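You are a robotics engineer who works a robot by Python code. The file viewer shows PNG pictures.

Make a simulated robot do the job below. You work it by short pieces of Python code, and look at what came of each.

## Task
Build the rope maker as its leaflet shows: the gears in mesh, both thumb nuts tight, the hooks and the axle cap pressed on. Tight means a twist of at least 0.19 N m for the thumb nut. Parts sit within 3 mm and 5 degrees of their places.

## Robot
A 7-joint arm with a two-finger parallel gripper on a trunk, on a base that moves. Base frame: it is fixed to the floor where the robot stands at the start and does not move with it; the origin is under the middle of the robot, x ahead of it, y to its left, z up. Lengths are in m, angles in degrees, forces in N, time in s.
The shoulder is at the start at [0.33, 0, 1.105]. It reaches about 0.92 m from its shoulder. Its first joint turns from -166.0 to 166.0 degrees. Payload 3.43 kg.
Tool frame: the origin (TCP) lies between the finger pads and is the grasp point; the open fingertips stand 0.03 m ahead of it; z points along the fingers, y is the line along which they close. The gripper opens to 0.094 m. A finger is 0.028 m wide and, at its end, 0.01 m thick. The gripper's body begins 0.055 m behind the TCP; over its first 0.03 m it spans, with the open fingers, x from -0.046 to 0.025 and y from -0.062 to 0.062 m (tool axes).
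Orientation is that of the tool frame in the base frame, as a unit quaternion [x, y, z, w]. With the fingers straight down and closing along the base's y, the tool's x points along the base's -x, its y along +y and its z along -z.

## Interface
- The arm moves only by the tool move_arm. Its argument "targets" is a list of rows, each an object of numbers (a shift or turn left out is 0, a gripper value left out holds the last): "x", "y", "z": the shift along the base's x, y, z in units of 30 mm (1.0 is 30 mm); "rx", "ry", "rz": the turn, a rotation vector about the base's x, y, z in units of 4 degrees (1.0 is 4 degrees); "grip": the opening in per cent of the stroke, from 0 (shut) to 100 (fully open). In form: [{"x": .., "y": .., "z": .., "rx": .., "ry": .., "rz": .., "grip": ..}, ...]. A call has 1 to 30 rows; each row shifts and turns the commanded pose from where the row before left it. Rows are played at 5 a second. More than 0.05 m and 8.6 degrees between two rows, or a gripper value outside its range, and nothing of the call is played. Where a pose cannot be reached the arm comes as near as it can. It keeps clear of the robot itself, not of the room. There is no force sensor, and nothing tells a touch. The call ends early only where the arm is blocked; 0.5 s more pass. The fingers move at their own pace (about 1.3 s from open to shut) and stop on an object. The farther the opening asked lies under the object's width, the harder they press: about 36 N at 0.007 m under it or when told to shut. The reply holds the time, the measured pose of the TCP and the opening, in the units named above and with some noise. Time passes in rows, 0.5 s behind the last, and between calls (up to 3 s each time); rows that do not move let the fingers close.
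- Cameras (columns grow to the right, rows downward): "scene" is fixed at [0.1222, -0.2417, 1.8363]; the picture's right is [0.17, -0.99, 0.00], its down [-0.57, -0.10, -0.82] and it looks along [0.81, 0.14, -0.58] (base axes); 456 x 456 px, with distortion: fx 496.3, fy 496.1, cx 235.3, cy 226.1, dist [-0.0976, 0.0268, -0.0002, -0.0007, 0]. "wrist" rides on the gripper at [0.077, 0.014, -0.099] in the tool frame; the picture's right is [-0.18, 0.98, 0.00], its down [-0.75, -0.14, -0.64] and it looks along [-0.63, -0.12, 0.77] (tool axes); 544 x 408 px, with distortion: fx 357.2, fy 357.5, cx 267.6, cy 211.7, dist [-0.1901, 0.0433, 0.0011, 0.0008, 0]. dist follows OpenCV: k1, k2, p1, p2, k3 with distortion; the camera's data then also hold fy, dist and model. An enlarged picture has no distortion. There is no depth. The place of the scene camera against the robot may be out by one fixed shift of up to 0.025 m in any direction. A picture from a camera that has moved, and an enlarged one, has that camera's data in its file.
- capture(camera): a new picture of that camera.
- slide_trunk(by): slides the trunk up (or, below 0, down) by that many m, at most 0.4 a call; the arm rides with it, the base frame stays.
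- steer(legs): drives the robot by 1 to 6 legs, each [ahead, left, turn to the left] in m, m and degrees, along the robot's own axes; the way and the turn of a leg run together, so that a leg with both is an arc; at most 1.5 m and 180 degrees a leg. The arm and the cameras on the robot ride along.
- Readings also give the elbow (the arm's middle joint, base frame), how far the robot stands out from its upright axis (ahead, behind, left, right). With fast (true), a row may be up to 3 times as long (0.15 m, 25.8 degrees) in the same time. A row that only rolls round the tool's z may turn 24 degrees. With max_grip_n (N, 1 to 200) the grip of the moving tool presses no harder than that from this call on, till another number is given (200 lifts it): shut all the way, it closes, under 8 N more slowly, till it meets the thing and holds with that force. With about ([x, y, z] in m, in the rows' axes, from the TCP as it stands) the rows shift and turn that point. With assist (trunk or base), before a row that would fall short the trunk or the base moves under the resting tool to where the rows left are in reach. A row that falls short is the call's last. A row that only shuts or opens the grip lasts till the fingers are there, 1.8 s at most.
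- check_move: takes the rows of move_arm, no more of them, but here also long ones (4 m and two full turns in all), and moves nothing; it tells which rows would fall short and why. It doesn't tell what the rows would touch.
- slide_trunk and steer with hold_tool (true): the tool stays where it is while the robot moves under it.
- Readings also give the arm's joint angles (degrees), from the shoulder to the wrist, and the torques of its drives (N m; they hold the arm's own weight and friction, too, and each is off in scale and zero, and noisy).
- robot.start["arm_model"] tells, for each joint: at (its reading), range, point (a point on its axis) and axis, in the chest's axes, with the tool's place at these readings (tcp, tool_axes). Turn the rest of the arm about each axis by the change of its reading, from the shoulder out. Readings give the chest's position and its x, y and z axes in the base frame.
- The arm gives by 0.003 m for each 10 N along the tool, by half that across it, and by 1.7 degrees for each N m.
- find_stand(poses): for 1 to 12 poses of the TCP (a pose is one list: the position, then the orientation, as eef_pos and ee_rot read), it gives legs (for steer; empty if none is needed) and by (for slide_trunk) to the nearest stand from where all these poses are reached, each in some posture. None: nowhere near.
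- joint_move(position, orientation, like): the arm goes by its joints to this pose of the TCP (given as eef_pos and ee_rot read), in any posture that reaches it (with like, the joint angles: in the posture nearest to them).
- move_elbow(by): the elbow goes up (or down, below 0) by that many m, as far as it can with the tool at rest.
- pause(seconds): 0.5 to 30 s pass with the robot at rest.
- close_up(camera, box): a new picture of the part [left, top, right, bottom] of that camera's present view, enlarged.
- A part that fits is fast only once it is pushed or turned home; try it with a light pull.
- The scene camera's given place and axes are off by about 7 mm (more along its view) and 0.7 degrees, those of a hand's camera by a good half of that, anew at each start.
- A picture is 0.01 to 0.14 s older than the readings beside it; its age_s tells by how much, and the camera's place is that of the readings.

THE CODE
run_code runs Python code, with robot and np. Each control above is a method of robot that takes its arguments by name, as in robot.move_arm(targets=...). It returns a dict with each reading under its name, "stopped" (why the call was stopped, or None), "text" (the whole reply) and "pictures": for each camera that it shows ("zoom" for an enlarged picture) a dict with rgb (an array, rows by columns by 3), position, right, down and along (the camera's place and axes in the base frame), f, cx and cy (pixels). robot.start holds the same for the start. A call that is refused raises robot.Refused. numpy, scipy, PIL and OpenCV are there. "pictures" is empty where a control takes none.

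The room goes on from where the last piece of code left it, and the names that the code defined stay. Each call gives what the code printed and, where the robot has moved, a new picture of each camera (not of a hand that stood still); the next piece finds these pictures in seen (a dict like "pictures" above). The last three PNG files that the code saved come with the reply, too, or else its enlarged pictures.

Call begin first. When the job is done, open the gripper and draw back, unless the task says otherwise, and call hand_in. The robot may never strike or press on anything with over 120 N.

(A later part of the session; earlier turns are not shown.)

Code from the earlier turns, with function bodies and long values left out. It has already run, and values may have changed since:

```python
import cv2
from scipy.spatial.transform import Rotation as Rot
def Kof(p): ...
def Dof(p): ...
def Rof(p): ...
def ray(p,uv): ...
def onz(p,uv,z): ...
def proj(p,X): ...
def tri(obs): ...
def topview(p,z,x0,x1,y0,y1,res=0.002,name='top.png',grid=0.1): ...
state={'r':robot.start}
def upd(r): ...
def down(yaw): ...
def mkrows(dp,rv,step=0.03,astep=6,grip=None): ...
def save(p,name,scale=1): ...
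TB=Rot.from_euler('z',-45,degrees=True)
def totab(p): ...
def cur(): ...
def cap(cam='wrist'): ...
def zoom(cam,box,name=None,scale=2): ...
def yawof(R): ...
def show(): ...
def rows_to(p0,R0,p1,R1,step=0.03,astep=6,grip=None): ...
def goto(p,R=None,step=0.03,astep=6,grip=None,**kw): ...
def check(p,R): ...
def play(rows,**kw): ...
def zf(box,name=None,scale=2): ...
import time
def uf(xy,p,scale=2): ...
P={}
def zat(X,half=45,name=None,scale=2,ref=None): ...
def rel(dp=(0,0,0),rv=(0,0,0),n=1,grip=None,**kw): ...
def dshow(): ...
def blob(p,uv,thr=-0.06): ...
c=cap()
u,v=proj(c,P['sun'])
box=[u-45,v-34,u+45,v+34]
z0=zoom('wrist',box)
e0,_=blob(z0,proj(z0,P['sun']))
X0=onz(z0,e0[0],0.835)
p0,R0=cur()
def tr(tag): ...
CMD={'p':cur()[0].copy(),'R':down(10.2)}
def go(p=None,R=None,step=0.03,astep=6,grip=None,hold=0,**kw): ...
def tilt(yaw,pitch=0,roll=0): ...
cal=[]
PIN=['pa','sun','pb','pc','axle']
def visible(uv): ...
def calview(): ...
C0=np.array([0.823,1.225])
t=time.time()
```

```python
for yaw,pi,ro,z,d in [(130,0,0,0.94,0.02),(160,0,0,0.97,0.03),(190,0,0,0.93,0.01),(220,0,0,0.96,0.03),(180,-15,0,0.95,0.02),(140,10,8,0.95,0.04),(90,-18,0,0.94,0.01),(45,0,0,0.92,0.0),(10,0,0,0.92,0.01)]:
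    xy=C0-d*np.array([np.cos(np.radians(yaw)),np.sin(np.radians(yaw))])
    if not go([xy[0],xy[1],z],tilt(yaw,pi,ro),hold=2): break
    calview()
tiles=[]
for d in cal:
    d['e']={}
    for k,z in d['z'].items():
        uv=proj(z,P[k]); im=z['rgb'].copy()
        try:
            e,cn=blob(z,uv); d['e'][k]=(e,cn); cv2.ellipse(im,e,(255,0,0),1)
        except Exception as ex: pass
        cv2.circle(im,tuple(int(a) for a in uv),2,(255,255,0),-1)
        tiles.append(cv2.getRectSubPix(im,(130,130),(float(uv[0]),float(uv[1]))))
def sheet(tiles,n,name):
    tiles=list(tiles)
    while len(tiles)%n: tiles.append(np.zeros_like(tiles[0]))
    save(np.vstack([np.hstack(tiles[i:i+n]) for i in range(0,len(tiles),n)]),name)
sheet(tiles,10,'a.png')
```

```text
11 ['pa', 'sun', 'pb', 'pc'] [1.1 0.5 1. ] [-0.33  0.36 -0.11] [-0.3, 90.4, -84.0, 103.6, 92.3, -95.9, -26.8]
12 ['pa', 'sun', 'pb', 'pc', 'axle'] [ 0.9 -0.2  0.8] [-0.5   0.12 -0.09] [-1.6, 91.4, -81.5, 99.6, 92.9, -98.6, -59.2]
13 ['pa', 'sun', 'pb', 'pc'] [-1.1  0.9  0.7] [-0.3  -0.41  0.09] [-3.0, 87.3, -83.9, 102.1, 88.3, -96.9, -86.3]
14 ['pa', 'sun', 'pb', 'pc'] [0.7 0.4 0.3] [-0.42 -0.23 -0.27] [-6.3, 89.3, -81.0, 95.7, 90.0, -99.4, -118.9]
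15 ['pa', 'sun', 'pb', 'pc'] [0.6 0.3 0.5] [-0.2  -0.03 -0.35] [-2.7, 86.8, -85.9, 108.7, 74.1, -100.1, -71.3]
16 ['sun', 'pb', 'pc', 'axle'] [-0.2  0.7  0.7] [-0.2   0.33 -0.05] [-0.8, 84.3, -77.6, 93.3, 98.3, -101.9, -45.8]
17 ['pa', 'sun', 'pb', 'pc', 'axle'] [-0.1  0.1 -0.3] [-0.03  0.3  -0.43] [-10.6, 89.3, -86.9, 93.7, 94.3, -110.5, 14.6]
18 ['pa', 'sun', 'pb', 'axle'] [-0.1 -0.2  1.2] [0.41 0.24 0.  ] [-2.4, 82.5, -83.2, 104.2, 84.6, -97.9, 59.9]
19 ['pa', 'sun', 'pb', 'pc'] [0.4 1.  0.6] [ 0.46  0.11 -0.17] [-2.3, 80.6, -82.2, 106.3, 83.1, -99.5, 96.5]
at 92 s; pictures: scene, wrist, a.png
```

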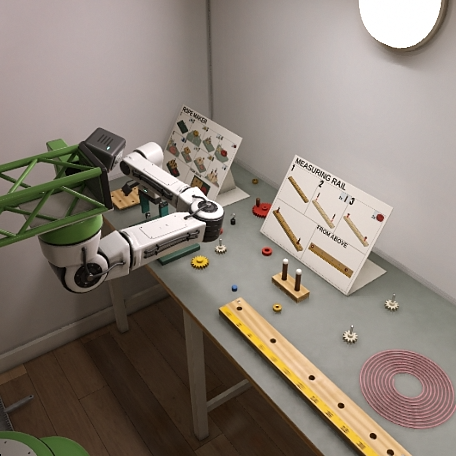

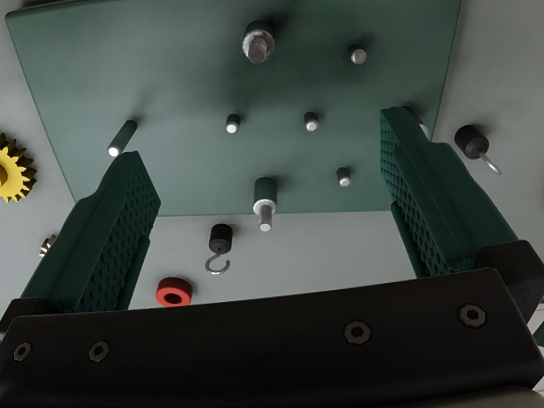

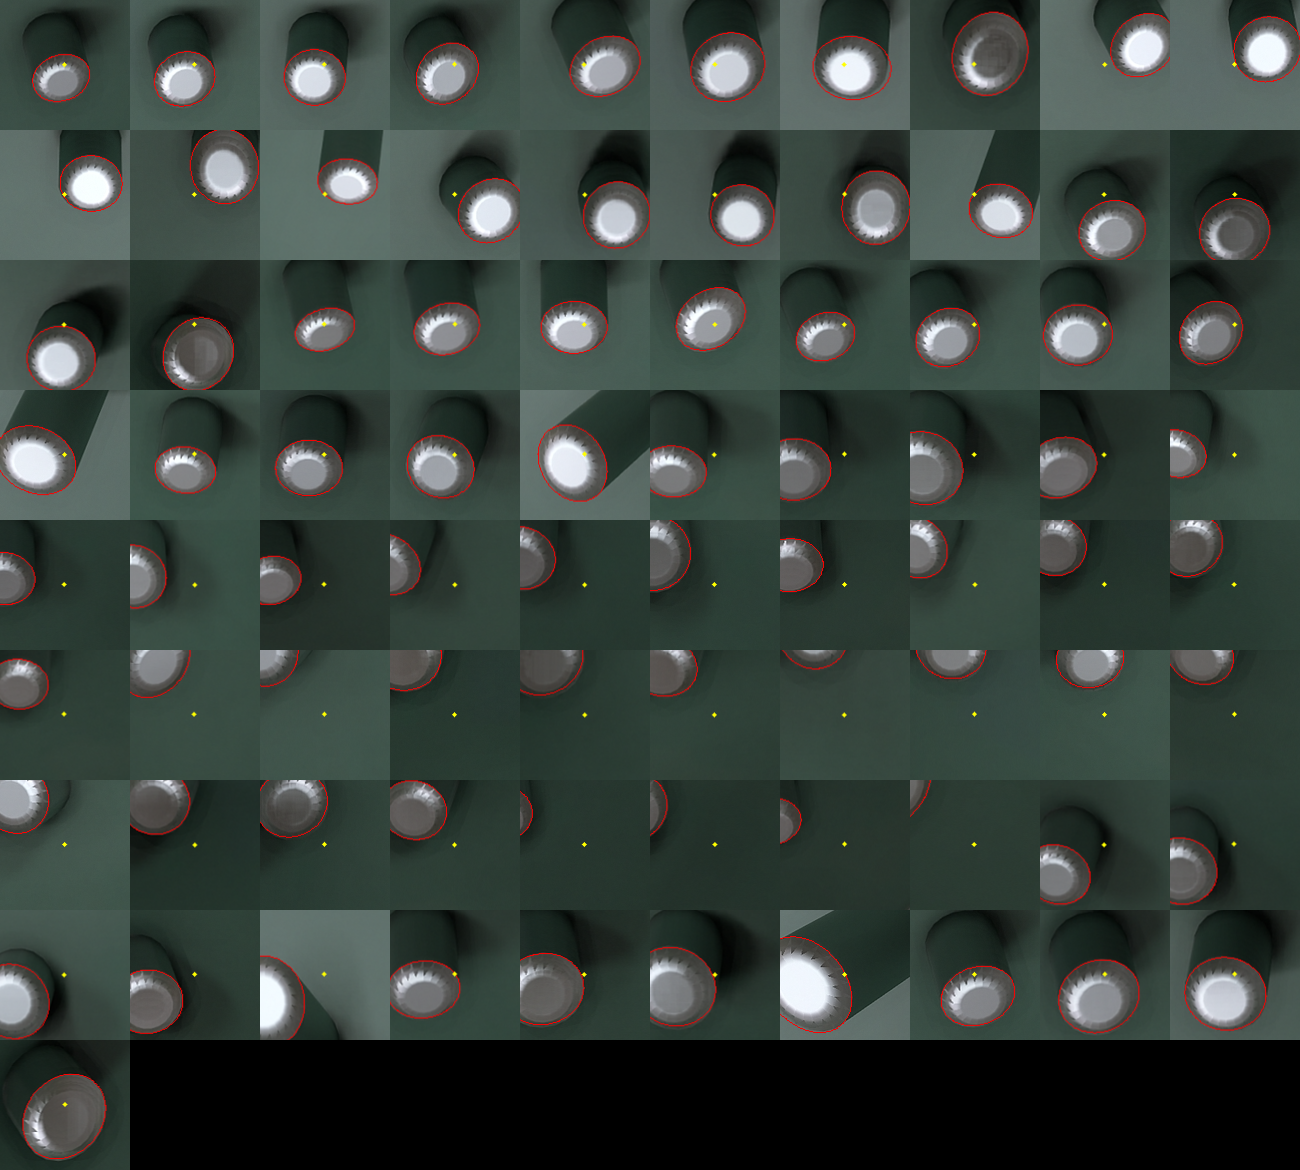

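```python
from scipy.optimize import least_squares
def Rm(p): return Rot.from_matrix(Rof(p))
tc=np.array([d['c']['R'].inv().apply(d['c']['position']-d['c']['tcp']) for d in cal]); print(tc.mean(0),tc.std(0))
Rc=Rot.concatenate([d['c']['R'].inv()*Rm(d['c']) for d in cal]); Rc0=Rc.mean(); tc0=tc.mean(0); print(Rc0.as_matrix().T,np.degrees((Rc*Rc0.inv()).magnitude()).round(2))
def toolpose(p):  # reading-based tool pose from the picture's nominal camera pose
    Rt=Rm(p)*Rc0.inv(); return p['position']-Rt.apply(tc0),Rt
def camrays(z,uv):
    uv=np.array(uv,float).reshape(-1,2)
    if 'dist' in z:
        x=cv2.undistortPointsIter(uv.reshape(-1,1,2),Kof(z),Dof(z),None,None,(3,100,1e-9)).reshape(-1,2)
    else: x=(uv-[z['cx'],z['cy']])/z['f']
    return np.c_[x,np.ones(len(x))]
OB=[]
for i,d in enumerate(cal):
    for k,(e,cn) in d['e'].items():
        z=d['z'][k]; pts=cn.reshape(-1,2)[::6].astype(float)
        W_=np.array([onz(z,q,P[k][2]) for q in pts]); cen=onz(z,e[0],P[k][2])
        away=cen-z['position']; ang=np.degrees(np.arctan2(np.hypot(*away[:2]),-away[2])); a=away[:2]/np.hypot(*away[:2])
        dd=(W_-cen)[:,:2]; dd/=np.linalg.norm(dd,axis=1)[:,None]
        keep=(dd@a<0.5) if ang>33 else np.ones(len(pts),bool)
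        OB.append((i,PIN.index(k),camrays(z,pts[keep])))
TP=[toolpose(d['c']) for d in cal]
def unpack(x):
    return x[:3],x[3:6],x[6:21].reshape(5,3),x[21],x[22:].reshape(-1,6)
def res(x,parts=False):
    dt,dr,pp,rad,dv=unpack(x); out=[]
    Rcc=Rc0*Rot.from_rotvec(dr); tcc=tc0+dt
    cams=[]
    for (pt,Rt),v in zip(TP,dv):
        Rt2=Rot.from_rotvec(v[3:])*Rt; cams.append((pt+v[:3]+Rt2.apply(tcc),(Rt2*Rcc).as_matrix()))
    for i,k,ry in OB:
        o,Rw=cams[i]; dw=ry@Rw.T; X=o+dw*((pp[k,2]-o[2])/dw[:,2])[:,None]
        out.append((np.hypot(*(X-pp[k])[:,:2].T)-rad)/0.00005/np.sqrt(len(ry)/4))
    a=np.concatenate(out); b=(dv/np.array([7e-4]*3+[np.radians(0.15)]*3)).ravel()
    if parts: return out,dv
    return np.r_[a,b,dt/0.005,dr/0.01]
x0=np.r_[np.zeros(6),np.array([P[k] for k in PIN]).ravel(),0.003,np.zeros(6*len(cal))]
sol=least_squares(res,x0,x_scale=1e-3,loss='soft_l1',f_scale=2.0)
dt,dr,pp,rad,dv=unpack(sol.x)
cov=np.linalg.inv(sol.jac.T@sol.jac); sd=np.sqrt(np.diag(cov))
print('dt',dt*1000,sd[:3]*1000,'dr',np.degrees(dr),np.degrees(sd[3:6]),'rad',rad); print(pp,sd[6:9]*1000)
print('view corr',np.c_[dv[:,:3]*1000,np.degrees(dv[:,3:])].round(2))
o,_=res(sol.x,True); print(np.round([np.sqrt(np.mean(a**2)*len(a)/4)*0.05 for a in o],3))
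print('true - cmd'); 
for (pt,Rt),v,d in zip(TP,dv,cal): print(((pt+v[:3]-d['cmd'][0])*1000).round(1),np.degrees((Rot.from_rotvec(v[3:])*Rt*d['cmd'][1].inv()).as_rotvec()).round(2))
```

```text
[ 0.0774  0.0146 -0.0997] [0.0008 0.0007 0.0008]
[[-0.1835  0.983  -0.0001]
 [-0.7538 -0.1408 -0.6418]
 [-0.6309 -0.1177  0.7669]] [0.1  0.12 0.11 0.14 0.18 0.13 0.02 0.03 0.11 0.22 0.09 0.12 0.06 0.15 0.07 0.12 0.23 0.19 0.1 ]
dt [-9.9685  1.7612 15.7564] [1.0492 0.4919 1.7423] dr [ 0.0533 -0.2208 -0.1297] [0.0531 0.1592 0.1973] rad 0.0036810397407467748
[[0.8636 1.2726 0.8338]
 [0.8271 1.2507 0.8338]
 [0.828  1.2082 0.8337]
 [0.7899 1.2713 0.8337]
 [0.8291 1.1486 0.8527]] [0.5257 0.551  1.4988]
view corr [[ 0.71  0.98 -1.29  0.07  0.08 -0.  ]
 [ 0.61 -0.35 -0.31  0.24 -0.05  0.11]
 [-0.24 -0.74 -1.1  -0.02  0.12  0.04]
 [-0.59 -0.1   0.18  0.12  0.27 -0.04]
 [ 0.84  0.83 -0.22  0.   -0.   -0.01]
 [ 1.01  0.74 -1.94 -0.   -0.13 -0.03]
 [ 1.03 -0.53  0.01  0.02 -0.09  0.02]
 [ 0.03 -0.05  0.03  0.01  0.07 -0.01]
 [-0.49 -0.69  1.49 -0.03 -0.11  0.04]
 [-0.73  0.99 -0.7   0.01  0.05  0.09]
 [ 0.57  0.18  0.73  0.   -0.06 -0.02]
 [ 0.38  0.35 -0.46 -0.04 -0.09 -0.06]
 [ 1.86  0.07  1.34  0.02 -0.04  0.04]
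 [-0.49 -0.24 -1.1  -0.11 -0.02  0.02]
 [-0.69  0.86  0.37 -0.02 -0.06 -0.  ]
 [-0.83 -0.34 -0.69  0.06  0.04 -0.06]
 [-0.28 -0.98  1.3   0.14 -0.32 -0.07]
 [-1.12 -0.68  2.53  0.09 -0.03 -0.03]
 [-0.92 -0.06  0.7   0.02 -0.06  0.  ]]
[0.042 0.081 0.05  0.087 0.049 0.042 0.287 0.053 0.094 0.11  0.074 0.045 0.068 0.054 0.056 0.109 0.051 0.075 0.054 0.075 0.069 0.081 0.048 0.054 0.059 0.045
 0.056 0.075 0.128 0.081 0.086 0.047 0.093 0.137 0.082 0.039 0.066 0.108 0.051 0.051 0.078 0.089 0.045 0.045 0.064 0.067 0.069 0.057 0.056 0.097 0.072 0.057
 0.06  0.063 0.105 0.057 0.083 0.123 0.127 0.054 0.053 0.053 0.119 0.071 0.056 0.059 0.069 0.059 0.08  0.071 0.097 0.076 0.075 0.043 0.083 0.127 0.112 0.03
 0.066 0.091 0.062]
true - cmd
[ 0.4  0.2 -0.3] [0.1  0.14 0.27]
[0.1 0.8 1.2] [ 0.33  0.03 -0.09]
[ 0.  -0.1 -0.6] [0.1  0.01 0.07]
[ 1.4 -0.1  0.8] [ 0.57 -0.15 -0.18]
[1.2 0.7 1.4] [ 0.31  0.14 -0.24]
[0.7 0.3 0.1] [ 0.49 -0.14 -0.08]
[ 0.5  0.2 -0.2] [0.38 0.11 0.12]
[-0.4  1.1  0.1] [ 0.17  0.47 -0.16]
[0. 0. 2.] [-0.08  0.06 -0.13]
[ 0.6  1.1 -0.4] [-0.13  0.36  0.03]
[1.  0.2 1.2] [-0.38  0.37 -0.11]
[ 0.6  0.1 -0.2] [-0.44 -0.02 -0.17]
[0.6 0.9 2.5] [-0.33 -0.46  0.15]
[0.4 0.4 0.3] [-0.38 -0.28 -0.25]
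[ 0.4  0.5 -0.1] [-0.17 -0.04 -0.33]
[0.2 1.2 0.5] [-0.26  0.35 -0.1 ]
[-0.3  0.1  0.7] [ 0.17  0.09 -0.31]
[-1.2 -1.   2. ] [ 0.47  0.39 -0.08]
[-1.7  0.5  2.3] [ 0.38  0.05 -0.14]
at 92 s; pictures: none, as the robot has not moved
```

```python
def res(x,parts=False):
    dt,dr,pp,rad,dv=unpack(x); out=[]
    Rcc=Rc0*Rot.from_rotvec(dr); tcc=tc0+dt
    cams=[]
    for (pt,Rt),v in zip(TP,dv):
        Rt2=Rot.from_rotvec(v[3:])*Rt; cams.append((pt+v[:3]+Rt2.apply(tcc),(Rt2*Rcc).as_matrix()))
    for i,k,ry in OB:
        o,Rw=cams[i]; dw=ry@Rw.T; X=o+dw*((pp[k,2]-o[2])/dw[:,2])[:,None]
        out.append((np.hypot(*(X-pp[k])[:,:2].T)-rad)*0.22/(o[2]-pp[k,2])/0.00007/np.sqrt(len(ry)/4))
    a=np.concatenate(out); b=(dv/np.array([7e-4]*3+[np.radians(0.12)]*3)).ravel()
    if parts: return out,dv
    return np.r_[a,b,dt/0.005,dr/0.01]
sol=least_squares(res,x0,x_scale=1e-3,loss='soft_l1',f_scale=2.0)
dt,dr,pp,rad,dv=unpack(sol.x)
cov=np.linalg.inv(sol.jac.T@sol.jac); sd=np.sqrt(np.diag(cov))
print('dt',dt*1000,sd[:3]*1000,'dr',np.degrees(dr),np.degrees(sd[3:6]),'rad',rad); print(pp,sd[6:9]*1000)
print([np.linalg.norm((pp[1]-pp[i])[:2]) for i in (0,2,3,4)])
print('view corr',np.c_[dv[:,:3]*1000,np.degrees(dv[:,3:])].round(2))
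print('true - cmd'); 
for (pt,Rt),v,d in zip(TP,dv,cal): print(((pt+v[:3]-d['cmd'][0])*1000).round(1),np.degrees((Rot.from_rotvec(v[3:])*Rt*d['cmd'][1].inv()).as_rotvec()).round(2))
```

```text
dt [-4.1101  2.8623  8.4616] [0.8735 0.4721 1.5384] dr [ 0.0531 -0.2512 -0.0966] [0.0506 0.1447 0.1816] rad 0.003906645320559551
[[0.8661 1.2753 0.8288]
 [0.8274 1.2521 0.8288]
 [0.8283 1.207  0.8287]
 [0.7879 1.274  0.8287]
 [0.8294 1.1438 0.8488]] [0.452  0.4748 1.294 ]
[np.float64(0.0451302776578019), np.float64(0.045106925518704974), np.float64(0.04515015658726131), np.float64(0.10828969475620055)]
view corr [[ 0.05  0.77  0.34  0.05  0.05 -0.01]
 [ 0.6  -0.29 -0.87  0.16 -0.02  0.09]
 [-0.72 -0.36 -0.06 -0.05  0.1   0.05]
 [-1.26  0.31  0.23  0.06  0.15 -0.02]
 [ 0.63  0.7  -0.64  0.01  0.01 -0.01]
 [-0.19  0.33 -1.38 -0.01 -0.07 -0.02]
 [ 0.89 -0.3   0.59  0.01 -0.06  0.02]
 [ 0.27 -0.43  0.58 -0.03  0.04 -0.01]
 [-0.2  -0.37  0.35 -0.04 -0.06  0.04]
 [-0.57  0.21  0.33  0.02  0.06  0.08]
 [ 0.37  0.43  0.12 -0.   -0.03 -0.02]
 [ 0.56  0.12  0.59 -0.02 -0.05 -0.07]
 [ 0.84 -0.21  0.22 -0.   -0.02  0.04]
 [-0.38 -0.43 -0.51 -0.08 -0.02  0.02]
 [-0.51  0.68 -0.1  -0.01 -0.03 -0.01]
 [-0.68 -0.81 -0.35  0.03  0.06 -0.05]
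 [-0.12 -0.63  0.28  0.08 -0.23 -0.08]
 [ 0.11  0.32  0.74  0.08 -0.02 -0.02]
 [ 0.16  0.01 -1.   -0.01 -0.02 -0.  ]]
true - cmd
[-0.3  0.   1.4] [0.08 0.12 0.26]
[0.1 0.9 0.7] [ 0.25  0.06 -0.11]
[-0.4  0.3  0.5] [ 0.08 -0.02  0.08]
[0.7 0.3 0.9] [ 0.51 -0.27 -0.16]
[1.  0.5 0.9] [ 0.32  0.16 -0.25]
[-0.5 -0.1  0.7] [ 0.49 -0.07 -0.07]
[0.4 0.4 0.4] [0.37 0.15 0.12]
[-0.2  0.7  0.7] [ 0.13  0.44 -0.15]
[0.3 0.4 0.9] [-0.09  0.11 -0.13]
[0.7 0.3 0.6] [-0.12  0.37  0.01]
[0.8 0.5 0.6] [-0.39  0.4  -0.11]
[ 0.8 -0.1  0.8] [-0.42  0.01 -0.18]
[-0.4  0.7  1.4] [-0.35 -0.44  0.15]
[0.5 0.2 0.9] [-0.34 -0.28 -0.26]
[ 0.5  0.3 -0.5] [-0.16 -0.01 -0.34]
[0.3 0.7 0.8] [-0.29  0.38 -0.09]
[-0.1  0.5 -0.3] [ 0.11  0.18 -0.32]
[ 0.  -0.   0.2] [ 0.46  0.4  -0.08]
[-0.7  0.6  0.6] [ 0.35  0.08 -0.14]
at 92 s; pictures: none, as the robot has not moved
```

```python
HE={'t':tc0+dt,'R':Rc0*Rot.from_rotvec(dr)}
go([0.80,1.0,0.98],down(10))
def grip(w,n=0,**kw):
    return play([{'grip':float(np.clip(w/0.094*100,0,100))}]+[{'x':0.0}]*n,**kw)
def toolview(p):
    q=dict(p); M=HE['R'].as_matrix(); q['position']=HE['t']; q['right'],q['down'],q['along']=M.T; return q
fv=[]
for w in [0.094,0.06,0.03,0.0]:
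    grip(w,2); c=cap(); print(state['r']['opening'])
    tv=toolview(c); zs=[]
    for s in (-1,1):
        u,v=proj(tv,[0,s*w/2,0.03]); zs.append(zoom('wrist',[u-60,v-45,u+60,v+45]))
    fv.append((state['r']['opening'],zs))
tiles=[]
for w,zs in fv:
    for s,z in zip((-1,1),zs):
        im=cv2.convertScaleAbs(z['rgb'],alpha=1.5); tv=toolview(z)
        for X in [(0.014,s*w/2,0.03),(-0.014,s*w/2,0.03),(0,s*w/2,0.03),(0.01,s*w/2,0.03),(-0.01,s*w/2,0.03)]:
            cv2.circle(im,tuple(int(round(a)) for a in proj(tv,X)),2,(255,0,0),-1)
        tiles.append(cv2.resize(im,(544,408)))
sheet(tiles[:4],2,'a.png'); sheet(tiles[4:],2,'b.png')
```

```text
0.094
0.0601
0.0299
0.0
at 99 s; pictures: scene, wrist, a.png, b.png
```

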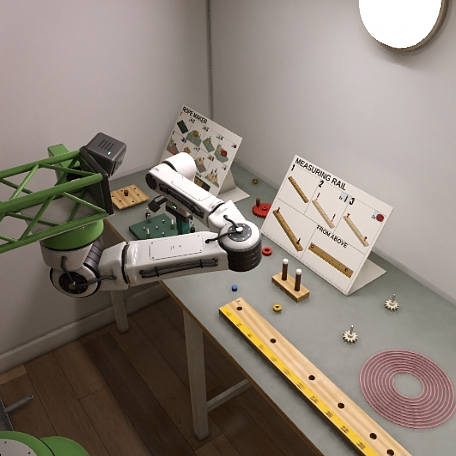

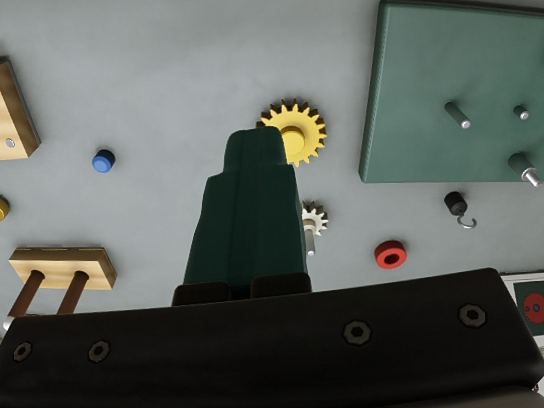

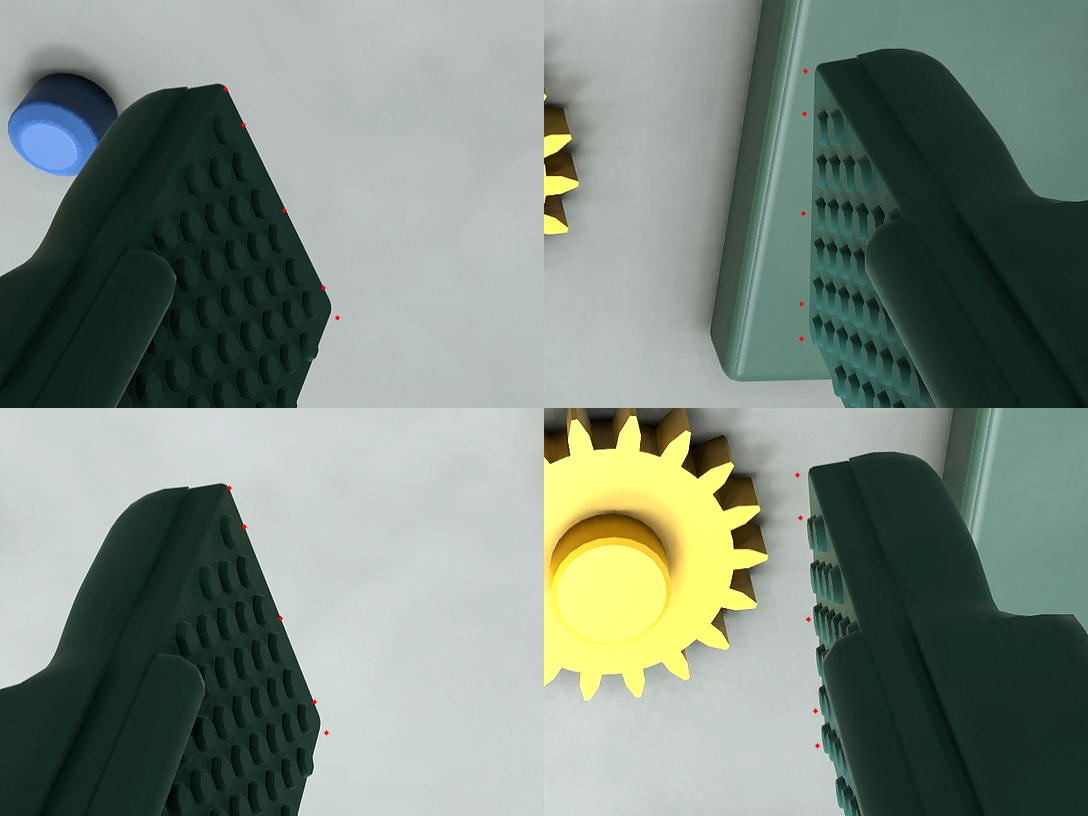

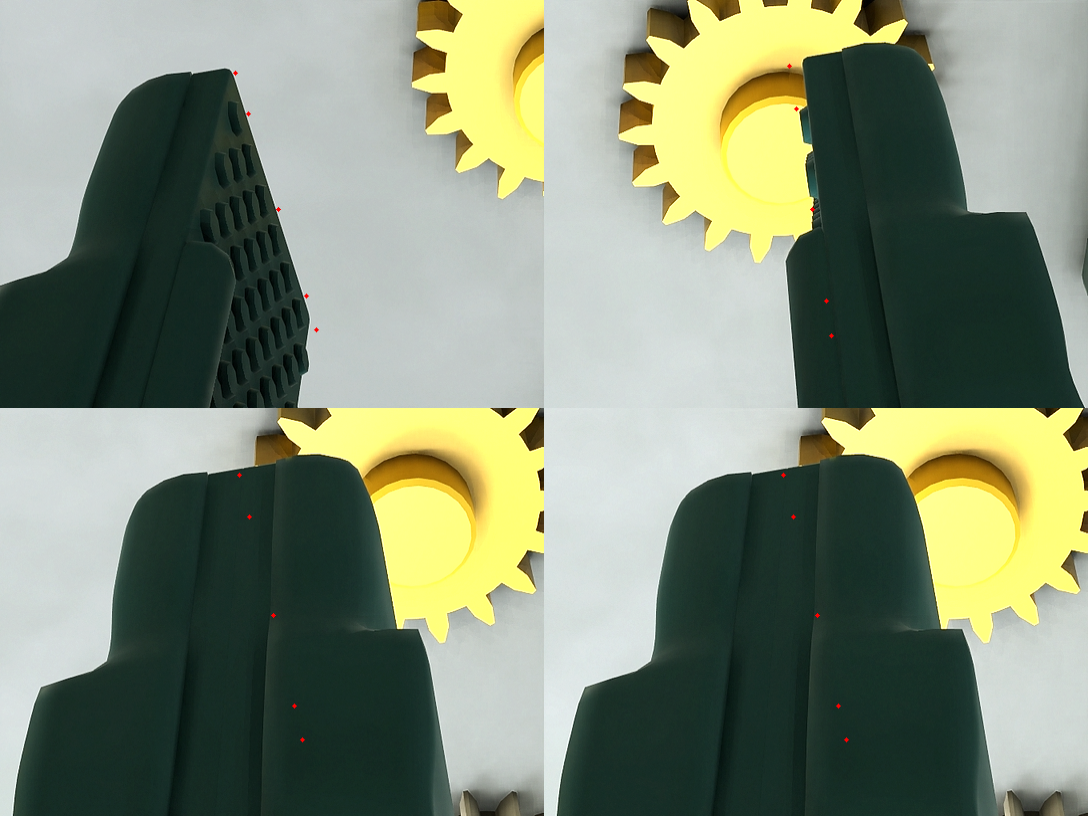

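```python
nl=[(188,88),(189,80),(191,73),(207,65)]; nr=[(314,55),(306,51),(299,48),(277,52)]
print([z['rgb'].shape for w,zs in fv for z in zs])
def fres(x):
    o=[]
    for (w,zs),a,b in zip(fv,nl,nr):
        for s,z,uv in zip((-1,1),zs,(a,b)):
            h,wd=z['rgb'].shape[:2]
            o+=list(proj(toolview(z),[x[0],x[3]+s*(w/2+x[2]),x[1]])-np.array(uv)*[wd/544,h/408])
    return np.array(o)
s=least_squares(fres,[0.014,0.03,0.003,0],x_scale=1e-3); print(s.x*1000,s.fun.round(1),np.sqrt(np.diag(np.linalg.inv(s.jac.T@s.jac)))*1000)
def res2(x):
    r=res(x[:-3]); dt,dr,pp,rad,dv=unpack(x[:-3])
    e=np.array([pt+v[:3]-d['cmd'][0] for (pt,Rt),v,d in zip(TP,dv,cal)])-x[-3:]
    return np.r_[r,e.ravel()/0.00045,(np.linalg.norm((pp[1]-pp[4])[:2])-0.108)/0.0002]
sol2=least_squares(res2,np.r_[sol.x,0,0,0],x_scale=1e-3,loss='soft_l1',f_scale=2.0)
dt,dr,pp,rad,dv=unpack(sol2.x[:-3]); sd=np.sqrt(np.diag(np.linalg.inv(sol2.jac.T@sol2.jac)))
print('dt',dt*1000,sd[:3]*1000,'dr',np.degrees(dr),np.degrees(sd[3:6]),'rad',rad,'bias',sol2.x[-3:]*1000); print(pp,sd[6:9]*1000)
HE={'t':tc0+dt,'R':Rc0*Rot.from_rotvec(dr)}
s=least_squares(fres,[0.014,0.03,0.003,0],x_scale=1e-3); print(s.x*1000,s.fun.round(1))
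```

```text
[(410, 544, 3), (410, 544, 3), (410, 544, 3), (410, 544, 3), (410, 544, 3), (410, 544, 3), (410, 544, 3), (410, 544, 3)]
[15.5816 28.0569  3.3078  0.716 ] [-3.   0.6  2.2 -0.9  0.4 -0.2 -1.4 -0.8  5.9 -1.1 -6.2  1.9 -3.4  0.5  5.6 -0. ] [0.1021 0.2064 0.0531 0.0404]
dt [-4.2694  2.7837  7.7629] [0.255  0.3899 0.6852] dr [ 0.0538 -0.2464 -0.0939] [0.0492 0.132  0.1675] rad 0.003895348646107847 bias [0.1763 0.3668 0.652 ]
[[0.866  1.2751 0.8301]
 [0.8274 1.252  0.8301]
 [0.8282 1.207  0.83  ]
 [0.788  1.2738 0.83  ]
 [0.8294 1.144  0.8501]] [0.2664 0.2605 0.6693]
[15.4207 27.3602  3.3078  0.6502] [-3.1  0.7  2.2 -0.9  0.4 -0.2 -1.4 -0.8  5.9 -1.1 -6.2  1.9 -3.4  0.5  5.6 -0. ]
at 99 s; pictures: none, as the robot has not moved
```

```python
CMD['p']=CMD['p']+sol2.x[-3:]
PINS={k:pp[i].copy() for i,k in enumerate(PIN)}
def calib(p,contact=False):
    pt,Rt=toolpose(p)
    if not contact and np.linalg.norm(pt-CMD['p'])<0.003: pt=0.4*pt+0.6*CMD['p']
    q=dict(p); q['nom']={k:p[k] for k in('position','right','down','along')}
    return setpose(q,pt,Rt)
def setpose(p,pt,Rt):
    q=dict(p); q['tp']=np.array(pt); q['tR']=Rt
    q['position']=pt+Rt.apply(HE['t']); q['right'],q['down'],q['along']=(Rt*HE['R']).as_matrix().T
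    return q
WREF=cap()
def look(name=None,contact=False):
    q=calib(cap(),contact)
    if name: save(q['rgb'][::-1,::-1],name,2)
    return q
def zx(X,half=45,name=None,contact=False,scale=2):
    pt,Rt=cur(); ref=setpose(WREF,pt,Rt)
    u,v=proj(ref,X); h=half*0.75
    u=min(max(u,half),544-half); v=min(max(v,h),408-h)
    q=calib(zoom('wrist',[u-half,v-h,u+half,v+h]),contact)
    if name: save(q['rgb'][::-1,::-1],name,scale)
    return q
grip(0.094)
V={}
go([0.865,1.02,0.90],down(10),hold=2); V['sun1']=zx([0.865,1.02,0.81],75,'a.png'); V['pin1']=zx([0.958,1.04,0.82],60)
go([0.80,1.01,0.87],tilt(10,15),hold=2); V['sun2']=zx([0.865,1.02,0.81],75,'b.png')
go([0.955,1.04,0.92],down(10),hold=2); V['pin2']=zx([0.958,1.04,0.825],70,'c.png')
```

```text
at 105 s; pictures: scene, wrist, a.png, b.png, c.png
```

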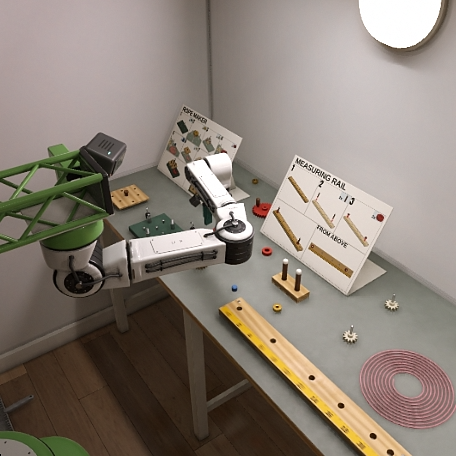

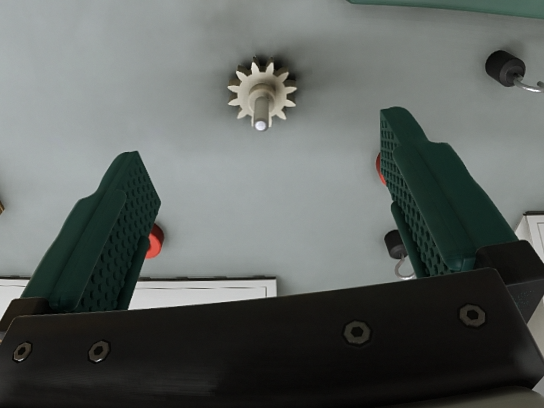

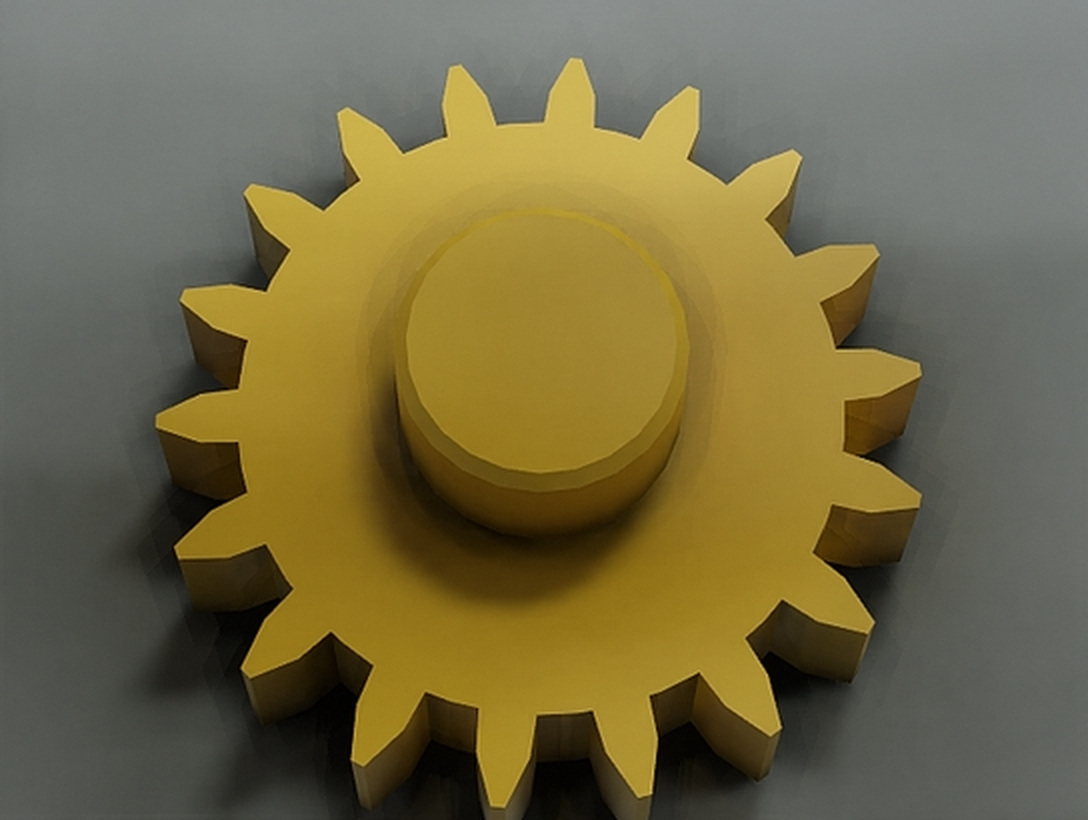

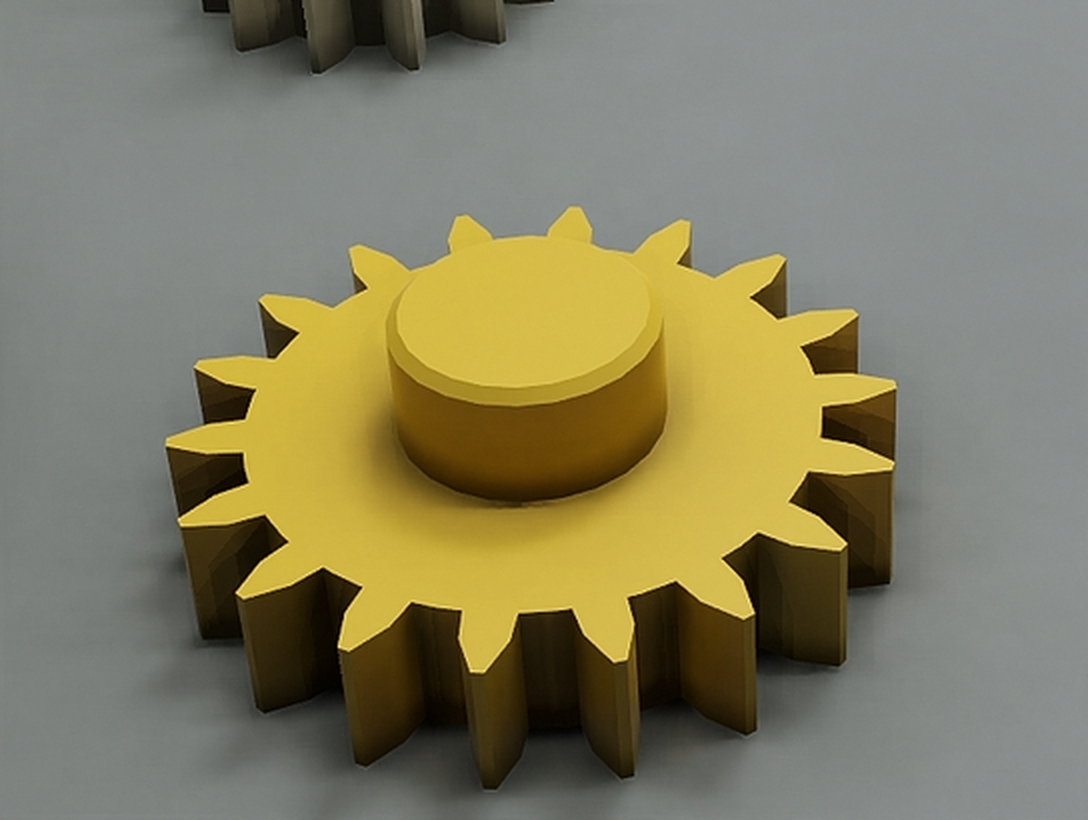

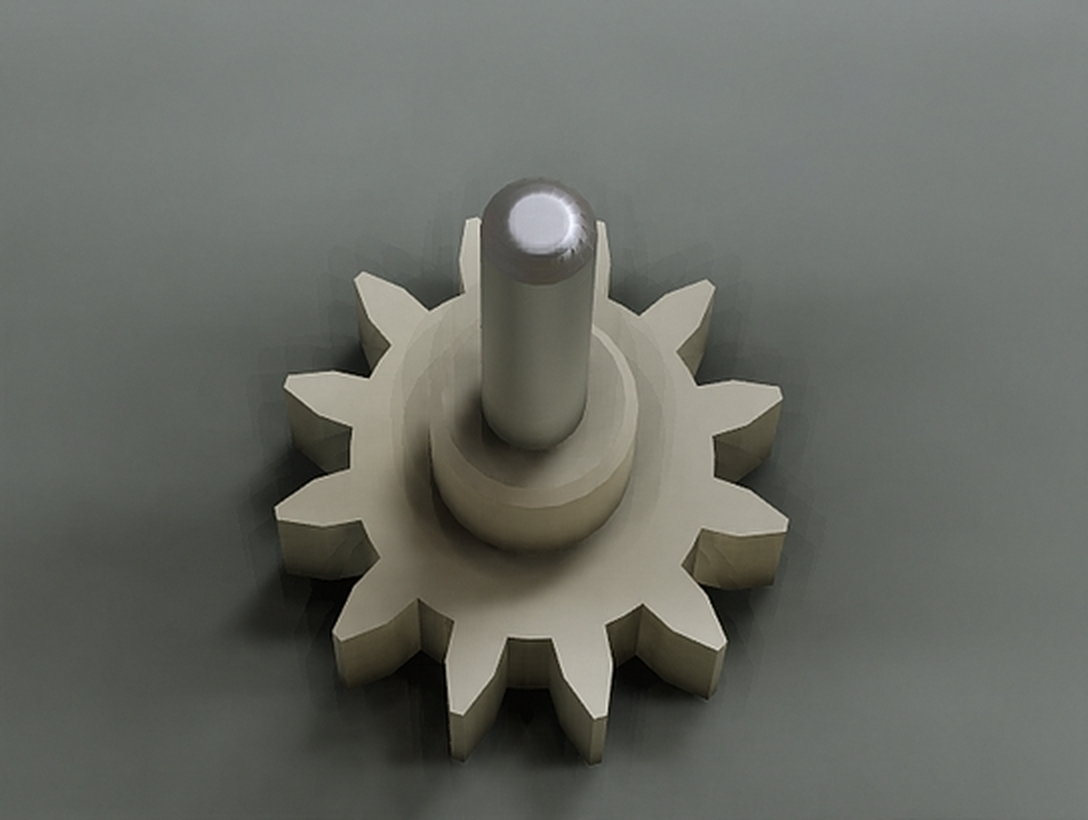

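```python
def fit_tips(views,N,x0,fixr=None,fixz=None):
    # views: list of (pic, list of flipped-2x coords, list of tooth indices or None); picture order clockwise = decreasing angle
    def f(x):
        o=[]
        for p,pts,idx in views:
            idx=np.arange(len(pts)) if idx is None else np.array(idx)
            a=x[4]-idx*2*np.pi/N
            X=np.c_[x[0]+x[3]*np.cos(a),x[1]+x[3]*np.sin(a),np.full(len(a),x[2])]
            o.append((proj(p,X)-np.array([uf(q,p) for q in pts])).ravel())
        if fixr: o.append([(x[3]-fixr)*1e6])
        if fixz: o.append([(x[2]-fixz)*1e6])
        return np.concatenate(o)
    s=least_squares(f,x0,x_scale=[1e-3]*4+[0.03]); print(s.x[:4],np.degrees(s.x[4]),'rms',np.sqrt(np.mean(s.fun**2))); return s.x
t1=[(576,59),(694,88),(797,153),(877,249),(920,370),(920,500),(872,626),(776,732),(645,797),(496,807),(358,765),(244,670),(175,551),(157,421),(182,294),(247,188),(343,109),(455,66)]
t2=[(574,207),(686,220),(781,256),(856,312),(895,384),(891,465),(843,547),(748,617),(619,661),(478,672),(343,649),(238,597),(179,522),(166,442),(196,364),(262,296),(353,246),(462,215)]
xs=fit_tips([(V['sun1'],t1,None),(V['sun2'],t2,None)],18,[0.865,1.02,0.81,0.03,0])
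fit_tips([(V['sun1'],t1,None)],18,xs,fixr=0.03); xs2=fit_tips([(V['sun2'],t2,None)],18,xs,fixr=0.03)
def rz(p,xy,c,r=None):
    # a point seen at the near side (given r) -> height; or at the silhouette -> (r, z)
    o,d=ray(p,uf(xy,p)); c=np.array(c[:2]); t=((c-o[:2])@d[:2])/(d[:2]@d[:2]); X=o+t*d; m=np.linalg.norm(X[:2]-c)
    if r is None: return round(m*1000,2),round(X[2],4)
    t2=t-np.sqrt(max(r*r-m*m,0))/np.linalg.norm(d[:2]); return round((o+t2*d)[2],4)
p=V['sun2']
print('top face',rz(p,(397,318),xs2),rz(p,(651,308),xs2),'hub',rz(p,(387,330),xs2),rz(p,(664,320),xs2))
print(rz(p,(525,386),xs2,0.0098),rz(p,(527,405),xs2,0.0108),rz(p,(532,500),xs2,0.0108),'bottom',rz(p,(490,788),xs2,0.03))
t3=[(603,222),(711,282),(780,392),(788,526),(722,648),(600,719),(456,714),(336,637),(276,513),(286,381),(358,274),(470,219)]
xp=fit_tips([(V['pin2'],t3,None)],12,[0.958,1.04,0.81,0.021,0],fixz=xs[2])
save(V['pin1']['rgb'][::-1,::-1],'a.png',2)
```

```text
[0.8641 1.0211 0.8114 0.0297] -6.832653578549492 rms 1.444751757750851
[0.8649 1.0214 0.8096 0.03  ] -6.818379205600542 rms 0.4623834823951952
[0.8664 1.021  0.8097 0.03  ] -6.861430810146149 rms 0.3605560578109001
top face (np.float64(9.96), np.float64(0.8209)) (np.float64(10.23), np.float64(0.8198)) hub (np.float64(10.86), np.float64(0.8199)) (np.float64(11.22), np.float64(0.8186))
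0.8202 0.8191 0.8096 bottom 0.7976
[0.959  1.0402 0.8114 0.0207] -16.924083029805836 rms 0.5694183867853616
at 105 s; pictures: a.png
```

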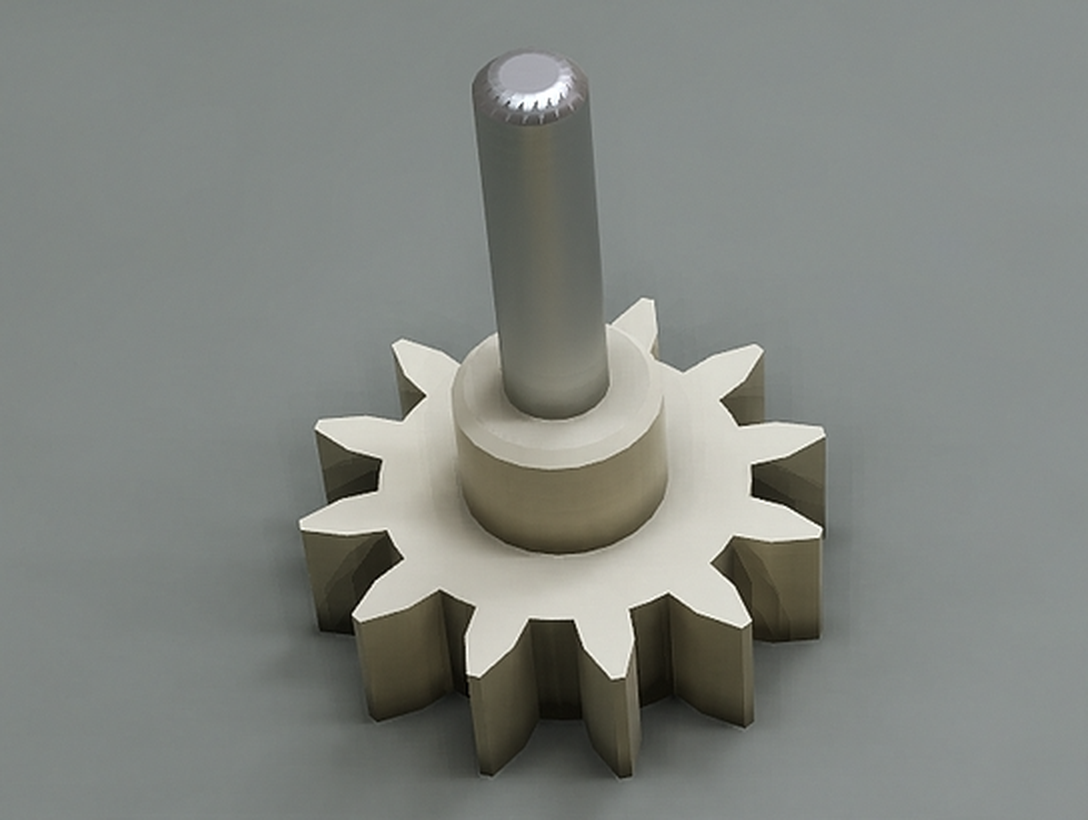

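```python
p=V['pin1']
t4=[(647,299),(758,346),(822,430),(820,533),(747,624),(619,679),(473,677),(354,617),(301,526),(316,423),(397,341)]
x1=fit_tips([(p,t4,None)],12,xp,fixr=0.021)
x1b=fit_tips([(p,t4,None),(V['pin2'],t3,[-1,0,1,2,3,4,5,6,7,8,9,10])],12,xp)
x1b=fit_tips([(p,t4,None),(V['pin2'],t3,None)],12,xp)
print('hub',rz(p,(451,398),x1),rz(p,(663,388),x1),rz(p,(560,468),x1,0.008),rz(p,(566,553),x1,0.008),'shaft',rz(p,(472,90),x1),rz(p,(589,86),x1),rz(p,(532,125),x1,0.004),rz(p,(529,72),x1),rz(p,(556,419),x1,0.004),'bottom',rz(p,(486,777),x1,0.021))
def polar(p,pts,x):
    for q in pts:
        X=onz(p,uf(q,p),x[2]); d=X[:2]-x[:2]; print(q,round(np.hypot(*d)*1000,2),round(np.degrees(np.arctan2(d[1],d[0])),2))
xs1=fit_tips([(V['sun1'],t1,None)],18,xs,fixr=0.03)
polar(V['sun1'],[(479,708),(476,756),(487,807),(505,806),(532,757),(537,714),(545,122),(548,92),(571,59),(582,59),(596,96),(594,126)],xs1)
xp2=fit_tips([(V['pin2'],t3,None)],12,xp,fixr=0.021)
polar(V['pin2'],[(454,621),(446,665),(449,713),(464,715),(496,675),(508,638),(551,638),(561,678),(593,719),(607,717),(612,668),(606,625)],xp2)
z=cal[-1]['z']['sun']; save(z['rgb'][::-1,::-1],'a.png',2)
```

```text
[0.9619 1.0409 0.8086 0.021 ] -16.877009621605104 rms 0.49575468558808117
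[0.9588 1.0402 0.8118 0.0199] -34.32042142878275 rms 22.304366883209468
[0.9587 1.0404 0.8122 0.0206] -16.92758894332079 rms 1.0099866152138732
hub (np.float64(8.06), np.float64(0.8188)) (np.float64(8.1), np.float64(0.8181)) 0.8182 0.8086 shaft (np.float64(4.01), np.float64(0.8483)) (np.float64(4.06), np.float64(0.8479)) 0.8482 (np.float64(0.01), np.float64(0.8495)) 0.8193 bottom 0.7962
[0.8649 1.0214 0.8096 0.03  ] -6.818379205600542 rms 0.4623834823951952
(479, 708) 23.71 168.21
(476, 756) 26.93 169.17
(487, 807) 30.13 171.82
(505, 806) 29.93 174.2
(532, 757) 26.59 177.68
(537, 714) 23.68 178.37
(545, 122) 23.74 -1.87
(548, 92) 26.59 -2.33
(571, 59) 29.9 -6.0
(582, 59) 30.0 -7.8
(596, 96) 26.64 -11.17
(594, 126) 23.81 -11.88
[0.9603 1.0402 0.8081 0.021 ] -16.92408304530685 rms 0.5694183867854484
(454, 621) 14.64 154.67
(446, 665) 17.88 157.41
(449, 713) 21.09 161.67
(464, 715) 20.91 164.74
(496, 675) 17.55 169.95
(508, 638) 14.69 171.72
(551, 638) 14.61 -175.34
(561, 678) 17.64 -173.88
(593, 719) 20.96 -168.41
(607, 717) 21.07 -165.51
(612, 668) 17.8 -161.03
(606, 625) 14.67 -158.21
at 105 s; pictures: a.png
```

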